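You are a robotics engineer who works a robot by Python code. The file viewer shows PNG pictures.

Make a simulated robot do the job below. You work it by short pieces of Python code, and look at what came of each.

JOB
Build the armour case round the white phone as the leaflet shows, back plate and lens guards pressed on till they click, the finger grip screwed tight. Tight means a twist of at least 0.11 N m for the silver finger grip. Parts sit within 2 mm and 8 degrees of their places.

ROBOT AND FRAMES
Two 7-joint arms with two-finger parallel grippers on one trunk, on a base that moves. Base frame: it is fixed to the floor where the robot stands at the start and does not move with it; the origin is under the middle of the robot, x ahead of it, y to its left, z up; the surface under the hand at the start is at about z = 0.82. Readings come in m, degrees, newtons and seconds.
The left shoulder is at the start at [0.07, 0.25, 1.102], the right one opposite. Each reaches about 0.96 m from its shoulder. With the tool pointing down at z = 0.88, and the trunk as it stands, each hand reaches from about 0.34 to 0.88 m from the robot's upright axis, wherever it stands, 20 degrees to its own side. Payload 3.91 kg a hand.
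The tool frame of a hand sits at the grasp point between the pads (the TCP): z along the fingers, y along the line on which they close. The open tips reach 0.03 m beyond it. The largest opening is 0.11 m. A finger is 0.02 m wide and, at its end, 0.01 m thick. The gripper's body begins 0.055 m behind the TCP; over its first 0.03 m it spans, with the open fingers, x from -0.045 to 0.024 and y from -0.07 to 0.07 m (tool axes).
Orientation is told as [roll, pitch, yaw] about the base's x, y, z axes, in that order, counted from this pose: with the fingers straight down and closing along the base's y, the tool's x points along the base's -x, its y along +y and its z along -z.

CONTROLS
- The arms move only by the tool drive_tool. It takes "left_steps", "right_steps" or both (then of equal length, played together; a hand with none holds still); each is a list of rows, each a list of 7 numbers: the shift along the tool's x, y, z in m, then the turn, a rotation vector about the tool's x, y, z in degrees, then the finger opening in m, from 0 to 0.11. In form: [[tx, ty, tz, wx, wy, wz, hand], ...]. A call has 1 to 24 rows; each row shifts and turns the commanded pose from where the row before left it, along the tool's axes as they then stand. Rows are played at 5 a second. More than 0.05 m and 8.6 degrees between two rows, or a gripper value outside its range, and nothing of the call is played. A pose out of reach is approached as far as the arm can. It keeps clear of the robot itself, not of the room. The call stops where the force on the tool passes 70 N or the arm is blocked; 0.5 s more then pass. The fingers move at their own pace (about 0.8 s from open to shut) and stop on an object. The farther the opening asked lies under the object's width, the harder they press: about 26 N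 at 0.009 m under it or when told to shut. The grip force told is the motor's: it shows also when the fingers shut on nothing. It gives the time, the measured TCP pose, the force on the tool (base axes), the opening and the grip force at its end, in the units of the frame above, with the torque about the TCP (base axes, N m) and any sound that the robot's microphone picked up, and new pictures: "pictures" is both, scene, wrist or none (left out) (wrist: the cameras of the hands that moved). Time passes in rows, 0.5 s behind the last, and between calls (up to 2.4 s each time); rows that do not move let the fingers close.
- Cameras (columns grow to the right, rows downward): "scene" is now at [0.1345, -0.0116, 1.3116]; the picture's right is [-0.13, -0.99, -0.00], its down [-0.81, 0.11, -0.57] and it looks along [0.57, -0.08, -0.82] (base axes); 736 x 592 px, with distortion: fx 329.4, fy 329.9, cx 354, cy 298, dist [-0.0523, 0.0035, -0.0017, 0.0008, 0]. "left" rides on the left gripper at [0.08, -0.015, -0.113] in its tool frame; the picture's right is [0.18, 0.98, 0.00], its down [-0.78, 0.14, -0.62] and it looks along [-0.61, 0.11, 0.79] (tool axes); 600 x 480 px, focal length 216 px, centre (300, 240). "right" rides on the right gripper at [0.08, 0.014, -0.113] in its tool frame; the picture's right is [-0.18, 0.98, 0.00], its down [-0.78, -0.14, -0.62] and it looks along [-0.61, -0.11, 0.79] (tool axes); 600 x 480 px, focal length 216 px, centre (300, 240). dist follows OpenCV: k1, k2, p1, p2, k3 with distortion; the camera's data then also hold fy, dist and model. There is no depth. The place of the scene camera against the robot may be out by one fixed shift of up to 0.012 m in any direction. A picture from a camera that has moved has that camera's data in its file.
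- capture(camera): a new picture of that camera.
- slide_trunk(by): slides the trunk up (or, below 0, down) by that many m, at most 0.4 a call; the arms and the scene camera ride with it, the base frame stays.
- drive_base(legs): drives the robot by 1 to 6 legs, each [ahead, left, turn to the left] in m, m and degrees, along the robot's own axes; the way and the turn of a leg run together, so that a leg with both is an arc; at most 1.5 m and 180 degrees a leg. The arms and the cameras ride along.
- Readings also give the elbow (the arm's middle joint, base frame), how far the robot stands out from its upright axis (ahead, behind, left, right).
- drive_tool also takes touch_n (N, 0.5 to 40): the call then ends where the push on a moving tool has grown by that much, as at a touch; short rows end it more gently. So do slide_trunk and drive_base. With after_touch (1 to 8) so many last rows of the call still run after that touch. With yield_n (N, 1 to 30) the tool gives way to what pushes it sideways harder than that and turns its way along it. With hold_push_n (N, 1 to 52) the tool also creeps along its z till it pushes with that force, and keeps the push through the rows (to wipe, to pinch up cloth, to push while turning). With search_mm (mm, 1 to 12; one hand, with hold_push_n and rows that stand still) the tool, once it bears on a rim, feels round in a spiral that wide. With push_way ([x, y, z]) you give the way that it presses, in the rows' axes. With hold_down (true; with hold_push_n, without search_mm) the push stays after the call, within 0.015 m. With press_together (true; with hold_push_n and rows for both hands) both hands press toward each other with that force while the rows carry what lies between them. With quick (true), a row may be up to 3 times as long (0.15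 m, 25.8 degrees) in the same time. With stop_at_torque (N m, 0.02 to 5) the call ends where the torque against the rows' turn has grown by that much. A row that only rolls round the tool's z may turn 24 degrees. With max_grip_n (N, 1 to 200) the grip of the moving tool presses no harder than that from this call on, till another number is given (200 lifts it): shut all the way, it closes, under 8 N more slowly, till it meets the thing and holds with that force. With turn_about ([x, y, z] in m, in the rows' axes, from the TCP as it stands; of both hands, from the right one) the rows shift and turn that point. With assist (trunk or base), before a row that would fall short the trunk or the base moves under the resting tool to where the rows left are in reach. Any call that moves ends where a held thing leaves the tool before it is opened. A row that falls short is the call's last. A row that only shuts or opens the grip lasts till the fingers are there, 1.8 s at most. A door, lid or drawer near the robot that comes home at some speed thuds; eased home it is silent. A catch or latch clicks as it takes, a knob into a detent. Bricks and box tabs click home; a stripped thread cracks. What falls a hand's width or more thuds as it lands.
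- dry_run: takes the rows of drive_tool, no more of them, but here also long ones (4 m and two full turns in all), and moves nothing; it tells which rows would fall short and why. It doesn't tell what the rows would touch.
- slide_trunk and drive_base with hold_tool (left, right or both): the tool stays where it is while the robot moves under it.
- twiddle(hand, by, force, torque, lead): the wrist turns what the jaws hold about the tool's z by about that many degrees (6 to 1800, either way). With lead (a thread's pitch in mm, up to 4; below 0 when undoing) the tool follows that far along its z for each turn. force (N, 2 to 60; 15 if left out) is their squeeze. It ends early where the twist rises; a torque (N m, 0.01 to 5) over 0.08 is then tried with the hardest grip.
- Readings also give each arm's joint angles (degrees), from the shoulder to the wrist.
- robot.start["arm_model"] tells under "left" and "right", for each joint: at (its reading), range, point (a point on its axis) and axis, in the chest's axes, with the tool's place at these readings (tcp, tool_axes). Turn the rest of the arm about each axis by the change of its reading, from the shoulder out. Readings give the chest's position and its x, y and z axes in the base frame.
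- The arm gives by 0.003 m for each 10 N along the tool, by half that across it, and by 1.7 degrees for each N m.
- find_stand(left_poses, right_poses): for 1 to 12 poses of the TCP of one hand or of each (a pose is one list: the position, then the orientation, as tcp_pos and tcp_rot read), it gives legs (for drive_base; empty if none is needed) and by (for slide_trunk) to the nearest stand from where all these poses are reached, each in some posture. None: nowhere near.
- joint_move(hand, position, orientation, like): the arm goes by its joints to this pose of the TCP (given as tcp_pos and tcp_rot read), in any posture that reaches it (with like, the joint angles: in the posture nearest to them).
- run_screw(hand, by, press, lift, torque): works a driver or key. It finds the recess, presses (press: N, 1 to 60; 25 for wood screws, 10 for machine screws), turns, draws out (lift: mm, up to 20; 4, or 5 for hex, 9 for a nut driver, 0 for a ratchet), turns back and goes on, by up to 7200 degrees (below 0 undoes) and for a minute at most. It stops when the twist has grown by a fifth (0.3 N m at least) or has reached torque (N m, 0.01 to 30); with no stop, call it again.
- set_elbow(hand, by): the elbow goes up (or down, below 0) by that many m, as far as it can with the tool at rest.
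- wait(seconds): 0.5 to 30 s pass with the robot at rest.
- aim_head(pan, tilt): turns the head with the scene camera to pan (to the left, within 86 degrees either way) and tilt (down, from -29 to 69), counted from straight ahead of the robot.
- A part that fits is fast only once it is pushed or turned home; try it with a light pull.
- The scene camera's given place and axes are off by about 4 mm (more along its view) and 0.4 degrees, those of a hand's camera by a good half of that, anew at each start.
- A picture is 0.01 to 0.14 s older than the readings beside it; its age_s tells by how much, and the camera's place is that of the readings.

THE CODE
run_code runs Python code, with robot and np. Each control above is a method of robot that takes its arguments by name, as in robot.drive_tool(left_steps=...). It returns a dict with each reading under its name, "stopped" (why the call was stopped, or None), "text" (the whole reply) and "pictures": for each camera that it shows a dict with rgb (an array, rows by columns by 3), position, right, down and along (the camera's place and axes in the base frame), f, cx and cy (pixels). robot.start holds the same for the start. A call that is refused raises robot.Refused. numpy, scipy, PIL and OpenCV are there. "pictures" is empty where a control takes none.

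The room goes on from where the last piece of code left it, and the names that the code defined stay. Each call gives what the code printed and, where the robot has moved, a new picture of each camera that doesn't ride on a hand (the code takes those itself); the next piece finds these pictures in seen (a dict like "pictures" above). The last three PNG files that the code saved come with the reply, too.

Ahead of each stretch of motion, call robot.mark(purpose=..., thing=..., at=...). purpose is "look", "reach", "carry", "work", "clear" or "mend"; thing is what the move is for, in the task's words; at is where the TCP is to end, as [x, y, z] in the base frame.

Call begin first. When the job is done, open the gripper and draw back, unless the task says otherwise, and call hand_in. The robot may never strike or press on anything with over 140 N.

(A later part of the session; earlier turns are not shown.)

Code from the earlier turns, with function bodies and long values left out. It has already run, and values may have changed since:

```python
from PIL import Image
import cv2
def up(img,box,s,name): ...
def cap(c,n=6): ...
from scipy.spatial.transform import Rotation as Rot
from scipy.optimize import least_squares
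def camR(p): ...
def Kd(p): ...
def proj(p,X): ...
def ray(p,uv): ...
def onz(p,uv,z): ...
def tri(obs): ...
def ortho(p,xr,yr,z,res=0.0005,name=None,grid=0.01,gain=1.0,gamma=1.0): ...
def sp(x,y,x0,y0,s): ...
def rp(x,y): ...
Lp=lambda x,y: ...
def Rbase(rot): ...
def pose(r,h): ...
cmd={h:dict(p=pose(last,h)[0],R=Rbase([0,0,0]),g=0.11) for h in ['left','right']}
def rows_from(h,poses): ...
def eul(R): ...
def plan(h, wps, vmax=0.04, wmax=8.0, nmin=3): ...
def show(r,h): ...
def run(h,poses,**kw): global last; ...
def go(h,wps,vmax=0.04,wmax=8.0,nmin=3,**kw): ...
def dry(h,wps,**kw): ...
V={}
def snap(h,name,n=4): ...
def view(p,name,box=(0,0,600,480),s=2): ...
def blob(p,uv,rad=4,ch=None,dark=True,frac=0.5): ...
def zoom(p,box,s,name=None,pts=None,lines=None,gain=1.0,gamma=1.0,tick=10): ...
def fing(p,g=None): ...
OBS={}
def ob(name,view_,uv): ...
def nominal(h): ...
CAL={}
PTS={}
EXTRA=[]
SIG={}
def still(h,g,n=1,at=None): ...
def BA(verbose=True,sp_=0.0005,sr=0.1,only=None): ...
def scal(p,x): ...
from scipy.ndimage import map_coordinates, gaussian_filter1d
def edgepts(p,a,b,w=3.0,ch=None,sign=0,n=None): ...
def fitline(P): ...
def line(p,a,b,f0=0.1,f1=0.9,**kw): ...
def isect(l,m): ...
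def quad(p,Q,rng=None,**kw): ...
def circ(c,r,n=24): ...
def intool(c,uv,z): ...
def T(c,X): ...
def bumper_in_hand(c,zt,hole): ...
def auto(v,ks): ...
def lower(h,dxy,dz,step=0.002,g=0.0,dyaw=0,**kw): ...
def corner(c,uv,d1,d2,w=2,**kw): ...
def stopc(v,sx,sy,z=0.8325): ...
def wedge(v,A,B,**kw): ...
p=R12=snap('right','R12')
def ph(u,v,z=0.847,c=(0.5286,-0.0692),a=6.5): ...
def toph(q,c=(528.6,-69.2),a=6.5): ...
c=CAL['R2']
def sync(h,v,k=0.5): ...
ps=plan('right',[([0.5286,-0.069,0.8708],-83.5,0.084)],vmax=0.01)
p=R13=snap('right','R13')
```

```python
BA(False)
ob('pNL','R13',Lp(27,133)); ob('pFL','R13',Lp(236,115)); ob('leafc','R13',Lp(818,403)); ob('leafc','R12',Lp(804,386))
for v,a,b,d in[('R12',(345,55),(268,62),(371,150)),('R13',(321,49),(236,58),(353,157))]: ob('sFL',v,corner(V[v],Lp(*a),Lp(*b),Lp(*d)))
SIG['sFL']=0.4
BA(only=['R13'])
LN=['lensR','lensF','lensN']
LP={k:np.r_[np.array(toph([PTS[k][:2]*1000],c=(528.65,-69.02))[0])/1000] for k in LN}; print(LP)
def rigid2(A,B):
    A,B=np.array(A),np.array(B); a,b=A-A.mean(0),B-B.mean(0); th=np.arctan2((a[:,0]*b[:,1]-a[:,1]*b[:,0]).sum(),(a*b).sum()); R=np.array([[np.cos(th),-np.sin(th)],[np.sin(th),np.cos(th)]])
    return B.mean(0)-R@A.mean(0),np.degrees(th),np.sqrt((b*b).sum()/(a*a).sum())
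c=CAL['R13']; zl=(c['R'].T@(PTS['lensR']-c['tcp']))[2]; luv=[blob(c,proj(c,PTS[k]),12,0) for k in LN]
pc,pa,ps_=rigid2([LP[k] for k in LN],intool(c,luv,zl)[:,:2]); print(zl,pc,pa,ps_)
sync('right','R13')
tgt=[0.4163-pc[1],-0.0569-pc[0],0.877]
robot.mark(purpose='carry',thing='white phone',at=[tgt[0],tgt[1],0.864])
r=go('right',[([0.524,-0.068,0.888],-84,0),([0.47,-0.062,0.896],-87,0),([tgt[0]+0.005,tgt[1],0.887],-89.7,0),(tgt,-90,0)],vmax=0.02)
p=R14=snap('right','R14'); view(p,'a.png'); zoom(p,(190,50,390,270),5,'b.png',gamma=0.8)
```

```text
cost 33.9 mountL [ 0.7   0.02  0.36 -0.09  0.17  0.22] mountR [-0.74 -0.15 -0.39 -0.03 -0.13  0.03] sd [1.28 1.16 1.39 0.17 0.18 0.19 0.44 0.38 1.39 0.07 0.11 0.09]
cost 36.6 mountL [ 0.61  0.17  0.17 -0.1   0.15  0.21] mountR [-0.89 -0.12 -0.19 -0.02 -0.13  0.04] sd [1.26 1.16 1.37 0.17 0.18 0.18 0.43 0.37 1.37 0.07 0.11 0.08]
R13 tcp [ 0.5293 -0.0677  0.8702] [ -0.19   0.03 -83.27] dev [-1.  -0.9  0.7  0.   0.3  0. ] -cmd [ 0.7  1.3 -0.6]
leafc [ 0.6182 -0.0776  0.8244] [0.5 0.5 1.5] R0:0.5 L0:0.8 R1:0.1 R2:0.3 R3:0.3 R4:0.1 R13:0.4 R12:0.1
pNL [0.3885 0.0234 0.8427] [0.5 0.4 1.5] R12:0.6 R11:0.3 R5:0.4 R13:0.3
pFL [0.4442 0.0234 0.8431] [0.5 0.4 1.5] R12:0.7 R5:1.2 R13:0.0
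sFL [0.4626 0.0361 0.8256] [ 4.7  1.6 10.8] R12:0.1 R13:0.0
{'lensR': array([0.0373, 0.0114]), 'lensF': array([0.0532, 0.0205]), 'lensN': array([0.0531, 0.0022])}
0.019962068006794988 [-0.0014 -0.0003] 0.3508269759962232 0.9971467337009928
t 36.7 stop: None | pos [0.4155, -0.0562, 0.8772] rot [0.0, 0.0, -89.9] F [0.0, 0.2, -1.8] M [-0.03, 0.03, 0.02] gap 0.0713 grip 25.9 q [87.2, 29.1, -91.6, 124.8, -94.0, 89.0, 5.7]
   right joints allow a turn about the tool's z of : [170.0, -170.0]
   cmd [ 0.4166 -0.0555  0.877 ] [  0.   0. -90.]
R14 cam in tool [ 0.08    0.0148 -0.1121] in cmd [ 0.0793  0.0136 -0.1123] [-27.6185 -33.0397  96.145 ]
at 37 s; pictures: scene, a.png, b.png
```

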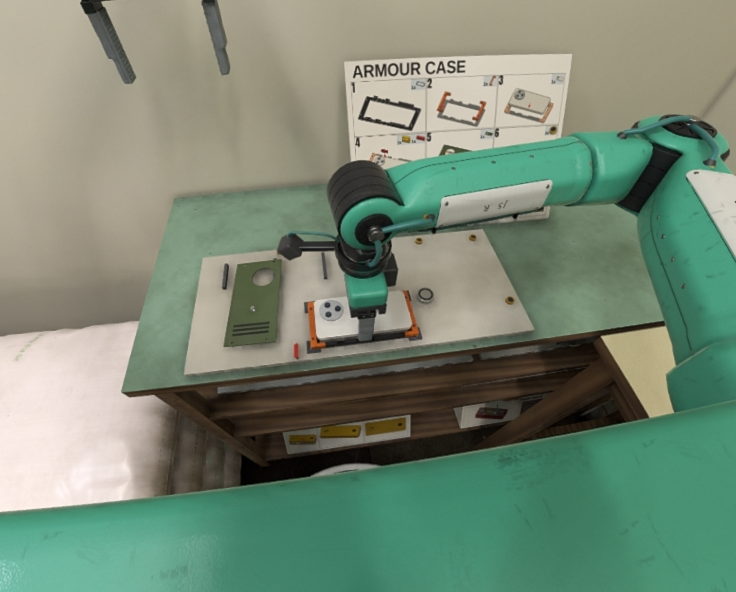

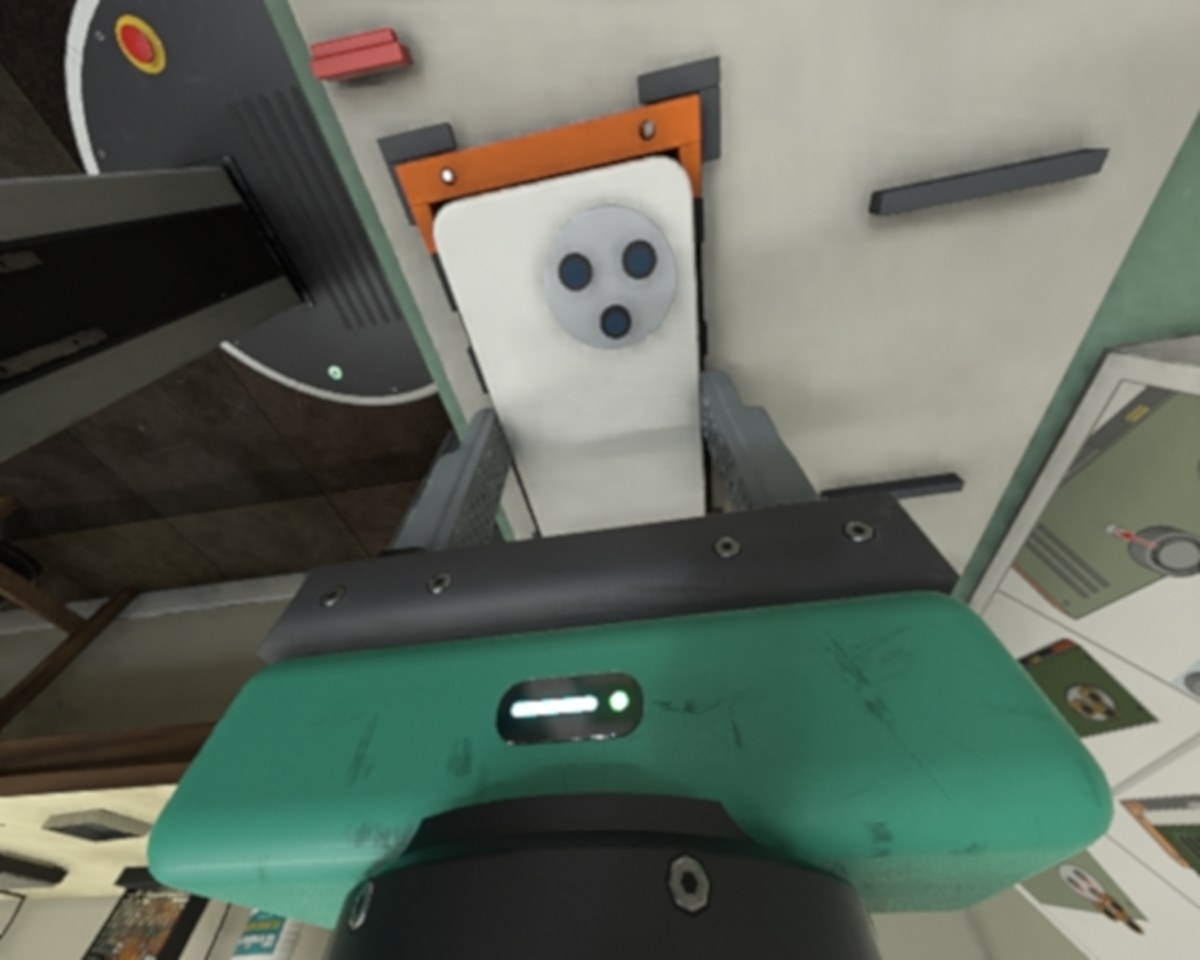

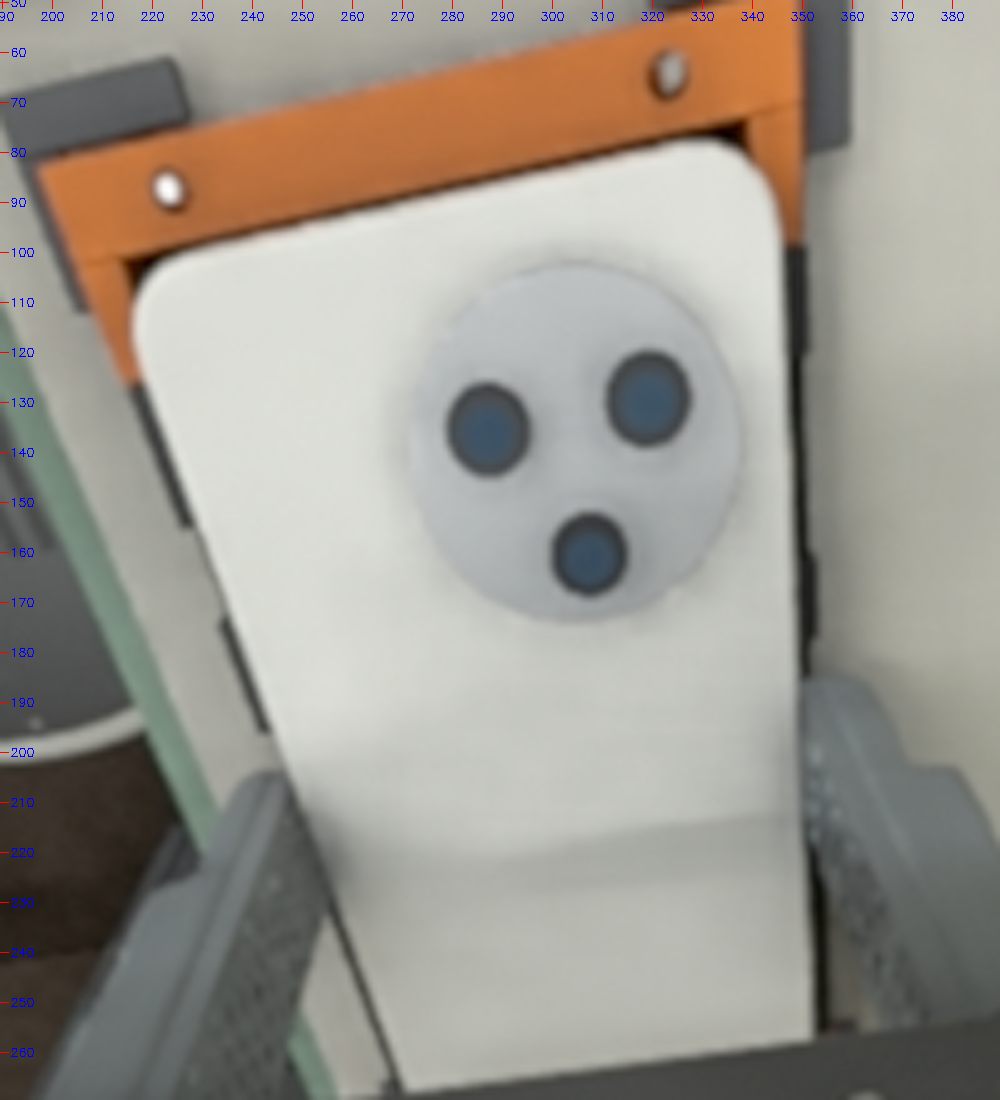

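```python
ob('pNL','R14',(223.3,87.3)); ob('pFL','R14',(324,63.8)); ob('leafc','R14',Lp(1108,351))
ob('sFL','R14',corner(R14,Lp(719,56),Lp(637,77),Lp(719,155))); ob('sNL','R14',corner(R14,Lp(377,141),Lp(449,122),Lp(410,222)))
BA(only=['R14'])
c=CAL['R14']; luv=[blob(c,q,12,0) for q in luv]; X=T(c,intool(c,luv,zl)); zt=X[0,2]-0.0035
print('phone',rigid2([LP[k]*[1,-1] for k in LN],X[:,:2]),zt)
print('phone end',wedge('R14',[0.39,0.017,zt],[0.44,0.017,zt],w=2,ch=[0,0,1]))
print('phone sides',wedge('R14',[0.380,0.005,zt],[0.380,-0.04,zt],w=2,ch=[0,0,1]),wedge('R14',[0.451,0.005,zt],[0.451,-0.11,zt],w=2,ch=[0,0,1]))
zb=0.8425
print('bumper outer',wedge('R14',[0.395,0.028,zb],[0.44,0.028,zb],w=2,ch=[0,0,1]))
print('bumper ends',wedge('R14',[0.374,0.025,zb],[0.374,0.008,zb],w=2,ch=[1,0,-1]),wedge('R14',[0.458,0.025,zb],[0.458,0.008,zb],w=2,ch=[1,0,-1]))
print('inner corners',onz(c,[(214.3,101.3),(338.7,72.7)],zb))
c8=CAL['R8']; print('right bumper inner',wedge('R8',[0.385,-0.132,zb],[0.447,-0.132,zb],w=2,ch=[1,0,-1]),'ends',wedge('R8',[0.374,-0.139,zb],[0.374,-0.122,zb],w=2,ch=[1,0,-1]),wedge('R8',[0.458,-0.139,zb],[0.458,-0.122,zb],w=2,ch=[1,0,-1]))
print('left bumper inner',wedge('R13',[0.385,0.018,zb],[0.447,0.018,zb],w=2,ch=[1,0,-1]))
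```

```text
cost 40.4 mountL [ 0.66  0.23  0.16 -0.11  0.16  0.2 ] mountR [-0.74 -0.05 -0.18 -0.01 -0.14  0.02] sd [1.27 1.16 1.37 0.17 0.18 0.18 0.42 0.35 1.37 0.07 0.11 0.08]
R14 tcp [ 0.4164 -0.0561  0.8772] [  0.06   0.01 -89.92] dev [ 1.2  0.2  0.7  0.1 -0.5 -0.3] -cmd [-0.2 -0.6  0.2]
leafc [ 0.6181 -0.0773  0.8242] [0.4 0.4 1.5] R0:0.5 L0:0.8 R1:0.1 R2:0.3 R3:0.2 R4:0.2 R13:0.3 R12:0.2 R14:0.4
sNL [0.3676 0.0352 0.8328] [0.4 0.4 1.4] R6:0.4 R7:0.7 R10:0.1 R12:0.2 R11:0.0 R14:0.2
pNL [0.3881 0.0234 0.8426] [0.4 0.4 1.5] R12:0.3 R11:0.1 R5:0.8 R13:0.3 R14:1.3
pFL [0.4439 0.0235 0.843 ] [0.4 0.4 1.5] R12:0.5 R5:1.2 R13:0.1 R14:0.2
sFL [0.4651 0.0353 0.8316] [0.4 0.4 1.5] R12:0.1 R13:0.1 R14:0.1
phone (array([ 0.4161, -0.0573]), np.float64(89.73107074385122), np.float64(0.99885875019404)) 0.8537346847243192
phone end (array([390.  ,  17.79]), array([440.  ,  17.79]))
phone sides (array([380.87,   5.  ]), array([380.82, -40.  ])) (array([452.14,   5.  ]), array([ 452.56, -109.99]))
bumper outer (array([395.  ,  27.81]), array([440.  ,  28.06]))
bumper ends (array([373.62,  24.99]), array([373.99,   8.  ])) (array([457.54,  25.01]), array([457.18,   8.02]))
inner corners [[0.3796 0.0181 0.8425]
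 [0.4514 0.0185 0.8425]]
right bumper inner (array([ 385.  , -132.47]), array([ 447.  , -132.41])) ends (array([ 374.96, -139.01]), array([ 375.05, -122.01])) (array([ 458.54, -139.  ]), array([ 458.41, -122.  ]))
left bumper inner (array([385.  ,  18.06]), array([447.  ,  18.22]))
at 37 s; pictures: none, as the robot has not moved
```

```python
sync('right','R14')
r=lower('right',(-0.0002,-0.0001),0.0135,0.0015,touch_n=6)
p=R15=snap('right','R15'); view(p,'a.png'); zoom(p,(180,50,380,270),5,'b.png',gamma=0.8)
```

```text
t 38.5 stop: stopped in row 6 (right hand): the force on the tool changed by as much as was asked; the commanded pose now lies on the row's line, as far along as the tool got | pos [0.4175, -0.0578, 0.8733] rot [0.0, 0.0, -89.9] F [-0.2, -0.2, 0.0] M [-0.02, -0.02, 0.03] gap 0.0713 grip 26.2 q [86.8, 29.3, -91.8, 124.7, -94.5, 88.8, 5.4]
   right joints allow a turn about the tool's z of : [170.0, -170.0]
   stopped in row 6 (right hand) : the force on the tool changed by as much as was asked; the commanded pose now lies on the row's line, as far along as the tool got
   cmd [ 0.4175 -0.0578  0.8733] [  0.0282   0.0064 -89.9579]
R15 cam in tool [ 0.0811  0.0152 -0.1132] in cmd [ 0.0811  0.0152 -0.1132] [-27.6552 -33.1198  96.2157]
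at 39 s; pictures: scene, a.png, b.png
```

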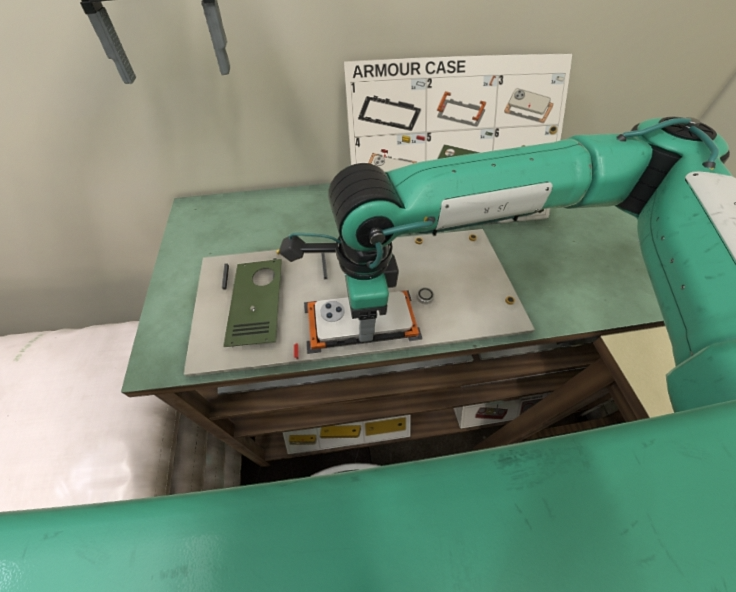

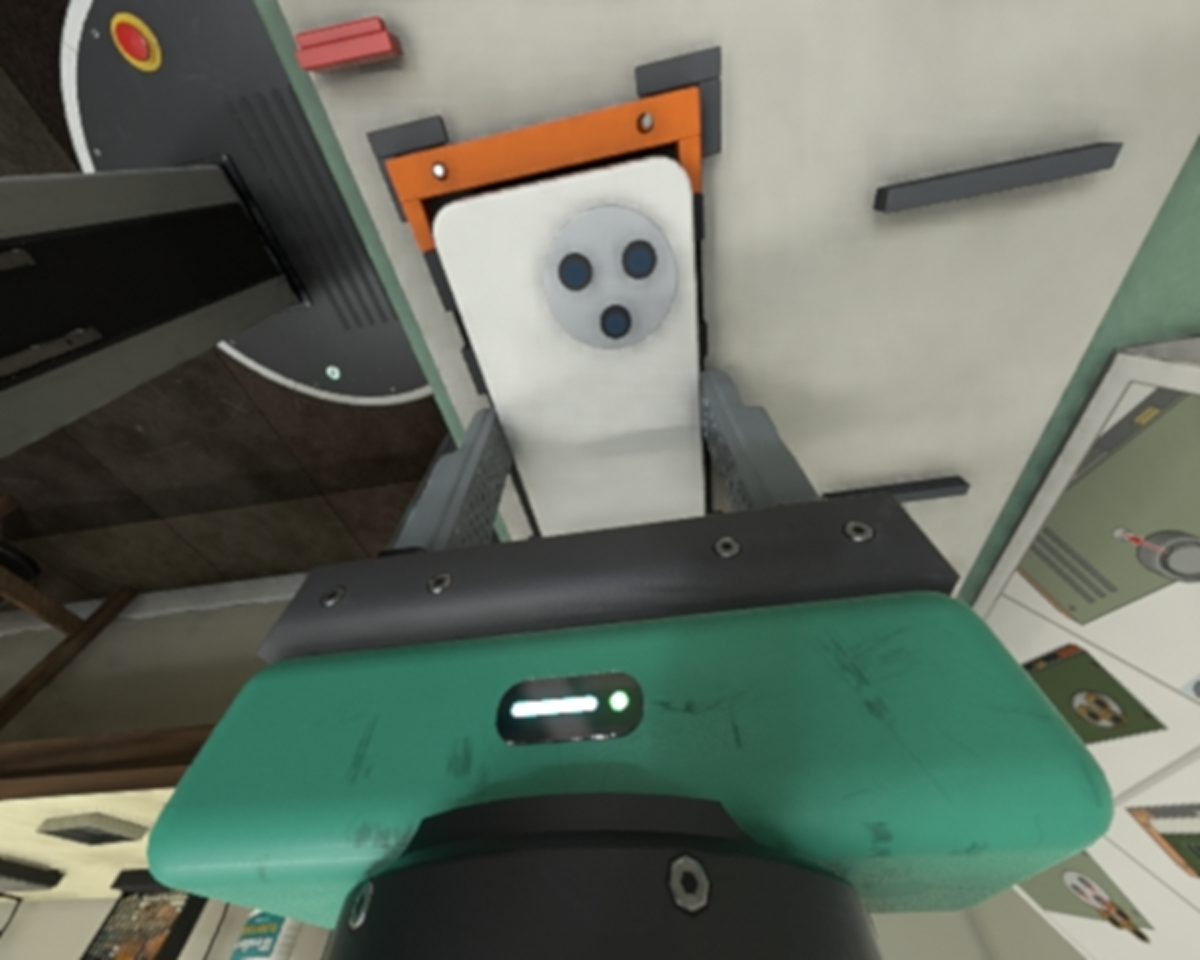

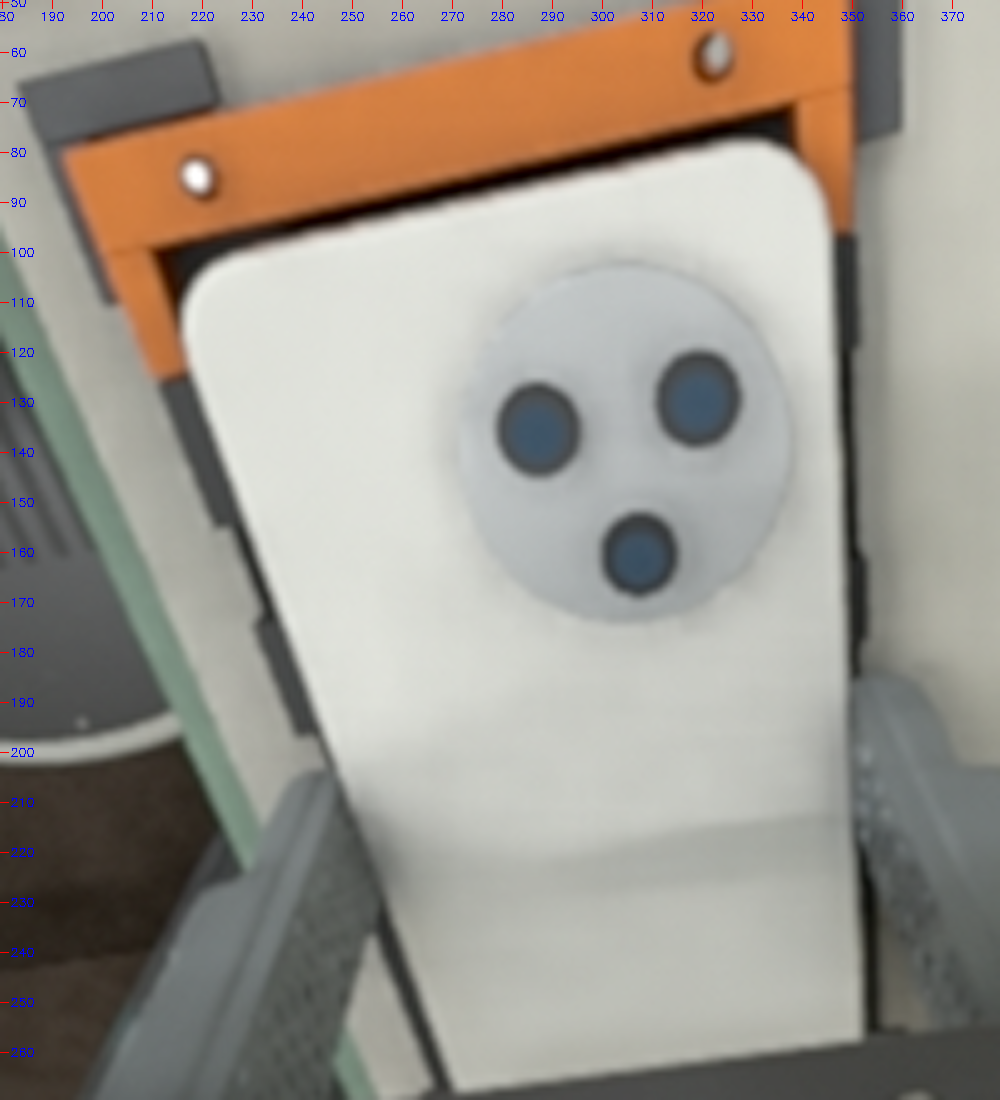

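```python
def track(v0,v1,ks,win=9):
    # carry features from one view to a nearby one by warping a patch over its level plane
    for k in ks:
        c0,c1=CAL[v0],CAL[v1]; z=PTS[k][2]; X=onz(c0,OBS[k][v0],z); u=proj(c1,X)
        g=np.stack(np.meshgrid(np.arange(-win,win+1),np.arange(-win,win+1)),-1).reshape(-1,2)
        q0=proj(c0,onz(c1,u+g,z)); smp=lambda c,q:np.stack([map_coordinates(c['rgb'][...,i].astype(float),[q[:,1],q[:,0]],order=1,mode='nearest') for i in range(3)],-1)
        nz=lambda a:((a-a.mean(0))/a.std()).ravel()
        a=nz(smp(c0,q0)); f=lambda d:nz(smp(c1,u+g+d))-a
        d0=min(((i,j) for i in range(-4,5,2) for j in range(-4,5,2)),key=lambda d:(f(np.array(d))**2).sum())
        s=least_squares(f,np.array(d0,float)+0.01,diff_step=None,x_scale=1.0); ob(k,v1,u+s.x); print(k,s.x.round(1),round(np.sqrt((s.fun**2).mean()),2),end='; ')
    print()
BA(False); track('R14','R15',['pNL','pFL'],5); track('R14','R15',['sFL','sNL','leafc'],7); BA(only=['R15'])
c=CAL['R15']; luv=[blob(c,q,12,0) for q in luv]; X=T(c,intool(c,luv,zl)); zt=X[0,2]-0.0035
print('phone',rigid2([LP[k]*[1,-1] for k in LN],X[:,:2]),zt)
```

```text
cost 40.4 mountL [ 0.66  0.23  0.16 -0.11  0.16  0.2 ] mountR [-0.74 -0.05 -0.18 -0.01 -0.14  0.02] sd [1.27 1.16 1.37 0.17 0.18 0.18 0.42 0.35 1.37 0.07 0.11 0.08]
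pNL [ 1.2 -0.9] 0.09; pFL [ 1.8 -1.1] 0.14; 
sFL [ 2.  -1.2] 0.07; sNL [ 1.1 -0.8] 0.1; leafc [ 1.3 -0.6] 0.13; 
cost 43.3 mountL [ 0.6   0.26  0.13 -0.11  0.15  0.21] mountR [-0.83 -0.06 -0.15 -0.   -0.14  0.04] sd [1.26 1.15 1.37 0.17 0.18 0.18 0.41 0.34 1.37 0.07 0.11 0.08]
R15 tcp [ 0.4174 -0.0575  0.8736] [  0.    -0.03 -89.93] dev [-1.1 -0.4  0.1 -0.1  0.  -0.1] -cmd [-0.1  0.3  0.3]
leafc [ 0.6182 -0.0774  0.8241] [0.4 0.4 1.5] R0:0.5 L0:0.9 R1:0.1 R2:0.3 R3:0.2 R4:0.1 R13:0.2 R12:0.2 R14:0.2 R15:0.3
sNL [0.3678 0.0352 0.8327] [0.3 0.3 1.4] R6:0.4 R7:0.8 R10:0.1 R12:0.1 R11:0.1 R14:0.3 R15:0.2
pNL [0.3881 0.0234 0.8424] [0.4 0.3 1.5] R12:0.1 R11:0.3 R5:1.1 R13:0.4 R14:0.9 R15:1.0
pFL [0.4442 0.0235 0.843 ] [0.4 0.3 1.5] R12:0.5 R5:1.3 R13:0.3 R14:0.1 R15:0.3
sFL [0.4654 0.0352 0.8319] [0.4 0.3 1.5] R12:0.1 R13:0.1 R14:0.2 R15:0.2
phone (array([ 0.4171, -0.0588]), np.float64(89.72626577049571), np.float64(0.9980847888096241)) 0.850122757988114
at 39 s; pictures: none, as the robot has not moved
```

```python
sync('right','R15',1.0)
p0=cmd['right']['p']+[-0.0011,0.0013,0.0005]; R_=cmd['right']['R']
r=run('right',[(p0,R_,0),(p0,R_,0)]+[(p0-[0,0,0.0015*i],R_,0) for i in range(1,8)],touch_n=6)
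p=R16=snap('right','R16'); zoom(p,(180,50,380,270),5,'b.png',gamma=0.8)
```

```text
t 40.8 stop: stopped in row 9 (right hand): the force on the tool changed by as much as was asked; the commanded pose now lies on the row's line, as far along as the tool got | pos [0.4155, -0.0548, 0.8687] rot [0.5, 0.2, -90.1] F [0.7, -0.5, -0.6] M [0.06, -0.06, -0.02] gap 0.0713 grip 26.3 q [86.3, 29.0, -92.0, 124.9, -95.6, 88.5, 6.2]
   right joints allow a turn about the tool's z of : [170.0, -170.0]
   stopped in row 9 (right hand) : the force on the tool changed by as much as was asked; the commanded pose now lies on the row's line, as far along as the tool got
   cmd [ 0.4155 -0.0548  0.8687] [  0.0029  -0.0336 -89.9329]
R16 cam in tool [ 0.0802  0.0164 -0.1137] in cmd [ 0.0797  0.0156 -0.1141] [-27.4141 -33.0558  96.1669]
at 41 s; pictures: scene, b.png
```

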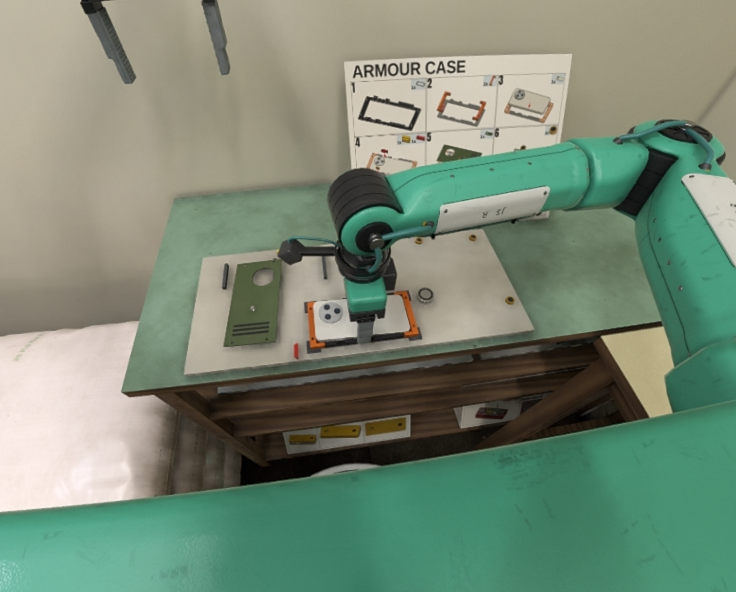

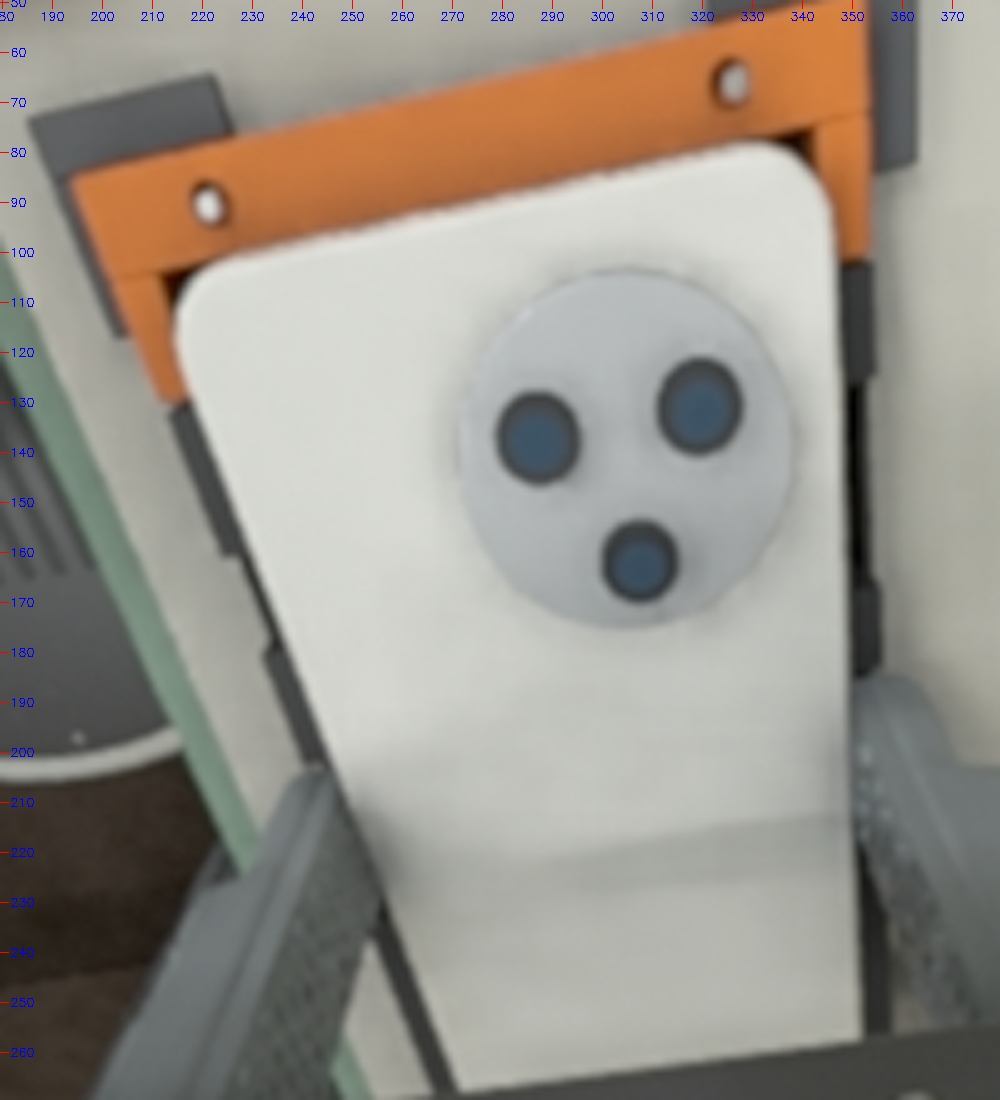

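```python
BA(False); track('R15','R16',['sFL','sNL','leafc'],7); ob('pNL','R16',(221.2,90.3)); ob('pFL','R16',(326.5,65.8)); BA(only=['R16'])
L3=intool(CAL['R15'],luv,zl)
def phone_tilt(v):
    c=CAL[v]; uv=np.array([blob(c,q,12,0) for q in luv])
    piv=np.array([0,0,0.027])
    tr=lambda x,P:(np.array(P)-piv)@Rot.from_euler('y',x[0],degrees=True).as_matrix().T+piv+[x[1]*0.0003,x[2]*0.0003,x[3]*0.0003]
    s=least_squares(lambda x:np.r_[(proj(c,T(c,tr(x,L3)))-uv).ravel()/0.1,x[1:]],np.zeros(4)); print(s.x,s.fun.round(1))
    for u in(0.0747,-0.0747):
        for w in(-0.0358,0.0358): print(u,w,'bottom',T(c,tr(s.x,[pc[0]+u,pc[1]+w+u*0.003,zl+0.0115])))
phone_tilt('R16')
S3=snap('scene','S3'); up(S3['rgb'],(290,275,440,365),8,'a.png')
```

```text
cost 43.3 mountL [ 0.6   0.26  0.13 -0.11  0.15  0.21] mountR [-0.83 -0.06 -0.15 -0.01 -0.14  0.04] sd [1.26 1.15 1.37 0.17 0.18 0.18 0.41 0.34 1.37 0.07 0.11 0.08]
sFL [0.8 0.1] 0.07; sNL [ 1.7 -0.3] 0.07; leafc [-0.  -0.2] 0.1; 
cost 48.6 mountL [ 0.56  0.29  0.11 -0.11  0.14  0.23] mountR [-0.89 -0.07 -0.16  0.   -0.14  0.05] sd [1.26 1.15 1.37 0.17 0.18 0.18 0.4  0.34 1.37 0.07 0.11 0.08]
R16 tcp [ 0.416  -0.0546  0.8696] [  0.45   0.3  -90.08] dev [-0.8 -0.2  1.   0.4  0.   0.3] -cmd [0.5 0.2 0.9]
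leafc [ 0.6183 -0.0775  0.824 ] [0.4 0.4 1.5] R0:0.5 L0:0.9 R1:0.2 R2:0.4 R3:0.2 R4:0.2 R13:0.2 R12:0.2 R14:0.2 R15:0.3 R16:0.1
sNL [0.3679 0.0351 0.8326] [0.3 0.3 1.4] R6:0.3 R7:0.8 R10:0.1 R12:0.0 R11:0.2 R14:0.2 R15:0.2 R16:0.4
pNL [0.3881 0.0235 0.8422] [0.4 0.3 1.5] R12:0.1 R11:0.5 R5:1.4 R13:0.3 R14:0.7 R15:0.8 R16:1.4
pFL [0.4443 0.0236 0.8429] [0.4 0.3 1.5] R12:0.6 R5:1.4 R13:0.4 R14:0.1 R15:0.1 R16:1.0
sFL [0.4655 0.0352 0.8319] [0.3 0.3 1.5] R12:0.1 R13:0.2 R14:0.2 R15:0.2 R16:0.3
[ 2.3286 -0.2299 -0.0652 -0.0928] [ 0.2 -0.3  0.1  0.7 -0.4 -0.6 -0.2 -0.1 -0.1]
0.0747 -0.0358 bottom [0.3804 0.0189 0.8412]
0.0747 0.0358 bottom [0.452  0.0188 0.8418]
-0.0747 -0.0358 bottom [ 0.3798 -0.1303  0.8344]
-0.0747 0.0358 bottom [ 0.4514 -0.1304  0.8349]
at 41 s; pictures: a.png
```

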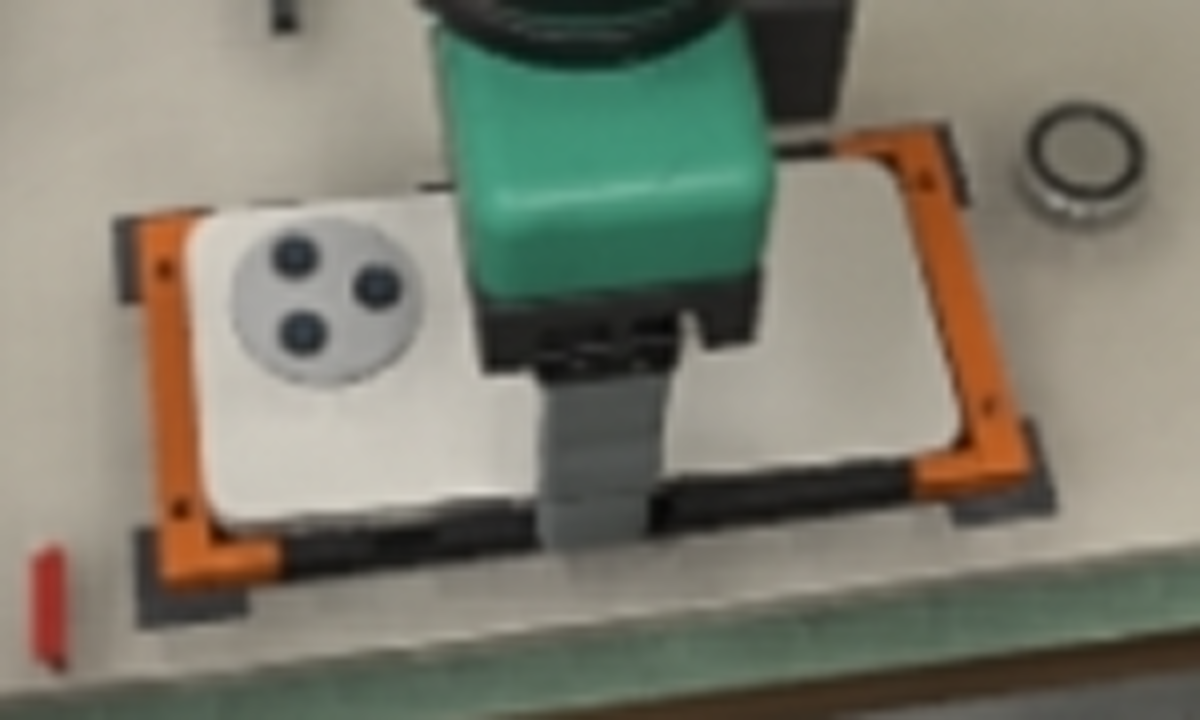

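```python
sync('right','R16',1.0)
p0=cmd['right']['p']+[0.0002,-0.0019,0.0]; R_=Rbase([0,0,-90])
r=run('right',[(p0,R_,0),(p0,R_,0)]+[(p0-[0,0,0.001*i],R_,0) for i in range(1,8)],touch_n=10)
p=R17=snap('right','R17'); zoom(p,(180,50,380,270),5,'b.png',gamma=0.8)
S3=snap('scene','S3'); up(S3['rgb'],(290,275,440,365),8,'a.png')
BA(False); phone_tilt('R17')
```

```text
t 42.8 stop: None | pos [0.4162, -0.056, 0.865] rot [-0.2, -0.7, -89.9] F [3.4, -1.3, 5.8] M [-0.28, -0.02, -0.01] gap 0.0714 grip 26.1 q [86.1, 28.5, -92.5, 124.1, -95.2, 89.1, 5.7]
   right joints allow a turn about the tool's z of : [170.0, -170.0]
   cmd [ 0.4162 -0.0565  0.8626] [  0.   0. -90.]
R17 cam in tool [ 0.0803  0.0152 -0.1123] in cmd [ 0.0822  0.0154 -0.1137] [-27.7599 -33.2149  96.1777]
cost 48.6 mountL [ 0.56  0.29  0.11 -0.11  0.14  0.23] mountR [-0.89 -0.07 -0.16  0.   -0.14  0.05] sd [1.26 1.15 1.37 0.17 0.18 0.18 0.4  0.34 1.37 0.07 0.11 0.08]
[ 1.0853  0.08   -0.1867 -0.0292] [ 0.3 -0.1 -0.1  0.6 -0.2 -0.5  0.1 -0.2 -0. ]
0.0747 -0.0358 bottom [0.3805 0.0169 0.8339]
0.0747 0.0358 bottom [0.4521 0.017  0.8337]
-0.0747 -0.0358 bottom [ 0.3802 -0.1325  0.8332]
-0.0747 0.0358 bottom [ 0.4518 -0.1324  0.8329]
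at 43 s; pictures: scene, b.png, a.png
```

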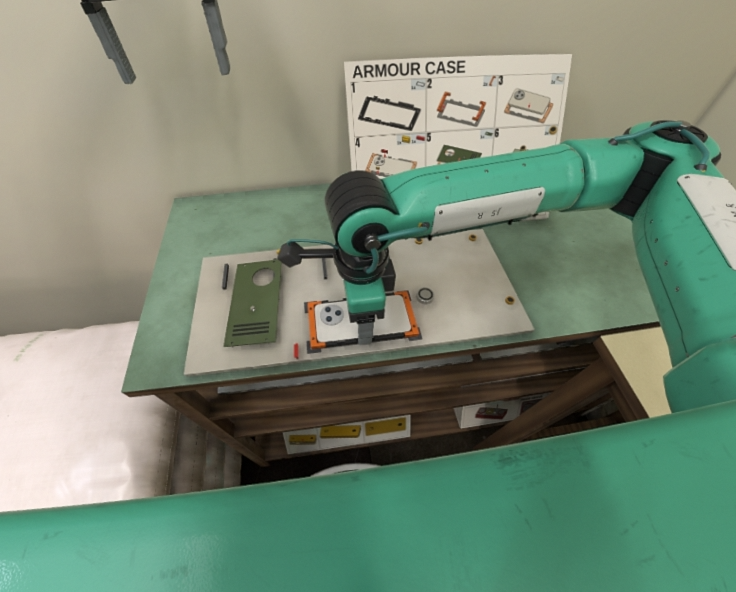

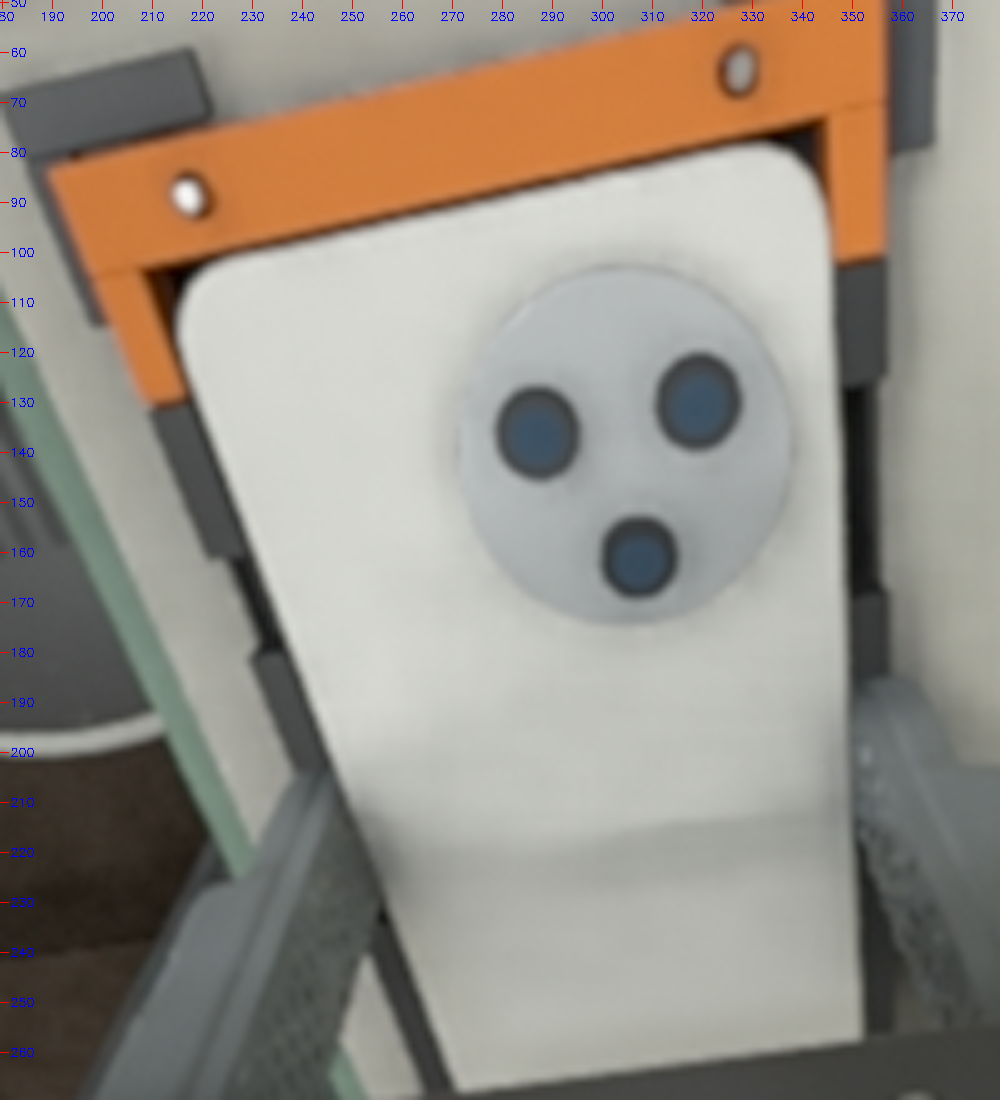

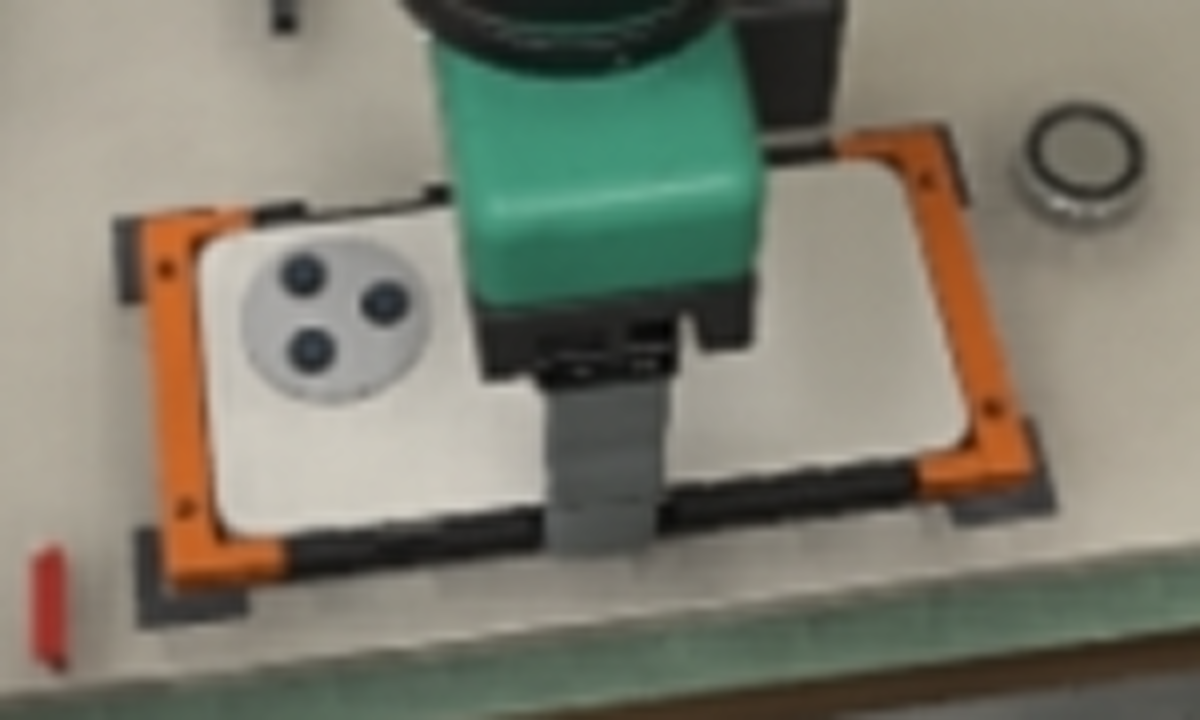

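```python
track('R16','R17',['sFL','sNL','leafc'],7); BA(False)
def patches(vs,X,half,name,cols=3,size=400,lines=None,gamma=0.8):
    ims=[]
    for v in vs:
        c=CAL[v]; uv=proj(c,X); r=int(np.ceil(np.abs(proj(c,circ(X,half))-uv).max())); u,w=np.round(uv).astype(int)
        pad=dict(c,rgb=np.pad(c['rgb'],((0,200),(0,200),(0,0))))
        x0,y0=max(0,u-r),max(0,w-r); s=max(1,int(round(size/(2*r))))
        im=zoom(pad,(x0,y0,x0+2*r,y0+2*r),s,lines=[proj(c,l) for l in (lines or [])],gamma=gamma)
        im=cv2.resize(im,(size,size)); cv2.putText(im,v,(size-60,size-10),0,0.7,(255,255,0),2); ims.append(im)
    while len(ims)%cols: ims.append(ims[0]*0)
    Image.fromarray(np.vstack([np.hstack(ims[i:i+cols]) for i in range(0,len(ims),cols)])).save(name)
patches(['R10','R11','R14','R15','R17','R6'],[0.372,0.052,0.834],0.018,'a.png')
patches(['L0','R5','R6','R7','R0'],[0.587,0.075,0.834],0.016,'b.png')
patches(['R5','R6','R7','R11','R13','R17'],[0.377,-0.017,0.838],0.02,'c.png',gamma=0.5)
```

```text
sFL [0.4 0.2] 0.06; sNL [0.5 0.1] 0.07; leafc [0.8 0.2] 0.13; 
cost 49.0 mountL [ 0.56  0.26  0.11 -0.1   0.14  0.23] mountR [-0.91 -0.1  -0.17  0.   -0.14  0.05] sd [1.25 1.15 1.37 0.17 0.18 0.18 0.4  0.33 1.37 0.07 0.11 0.08]
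at 43 s; pictures: a.png, b.png, c.png
```

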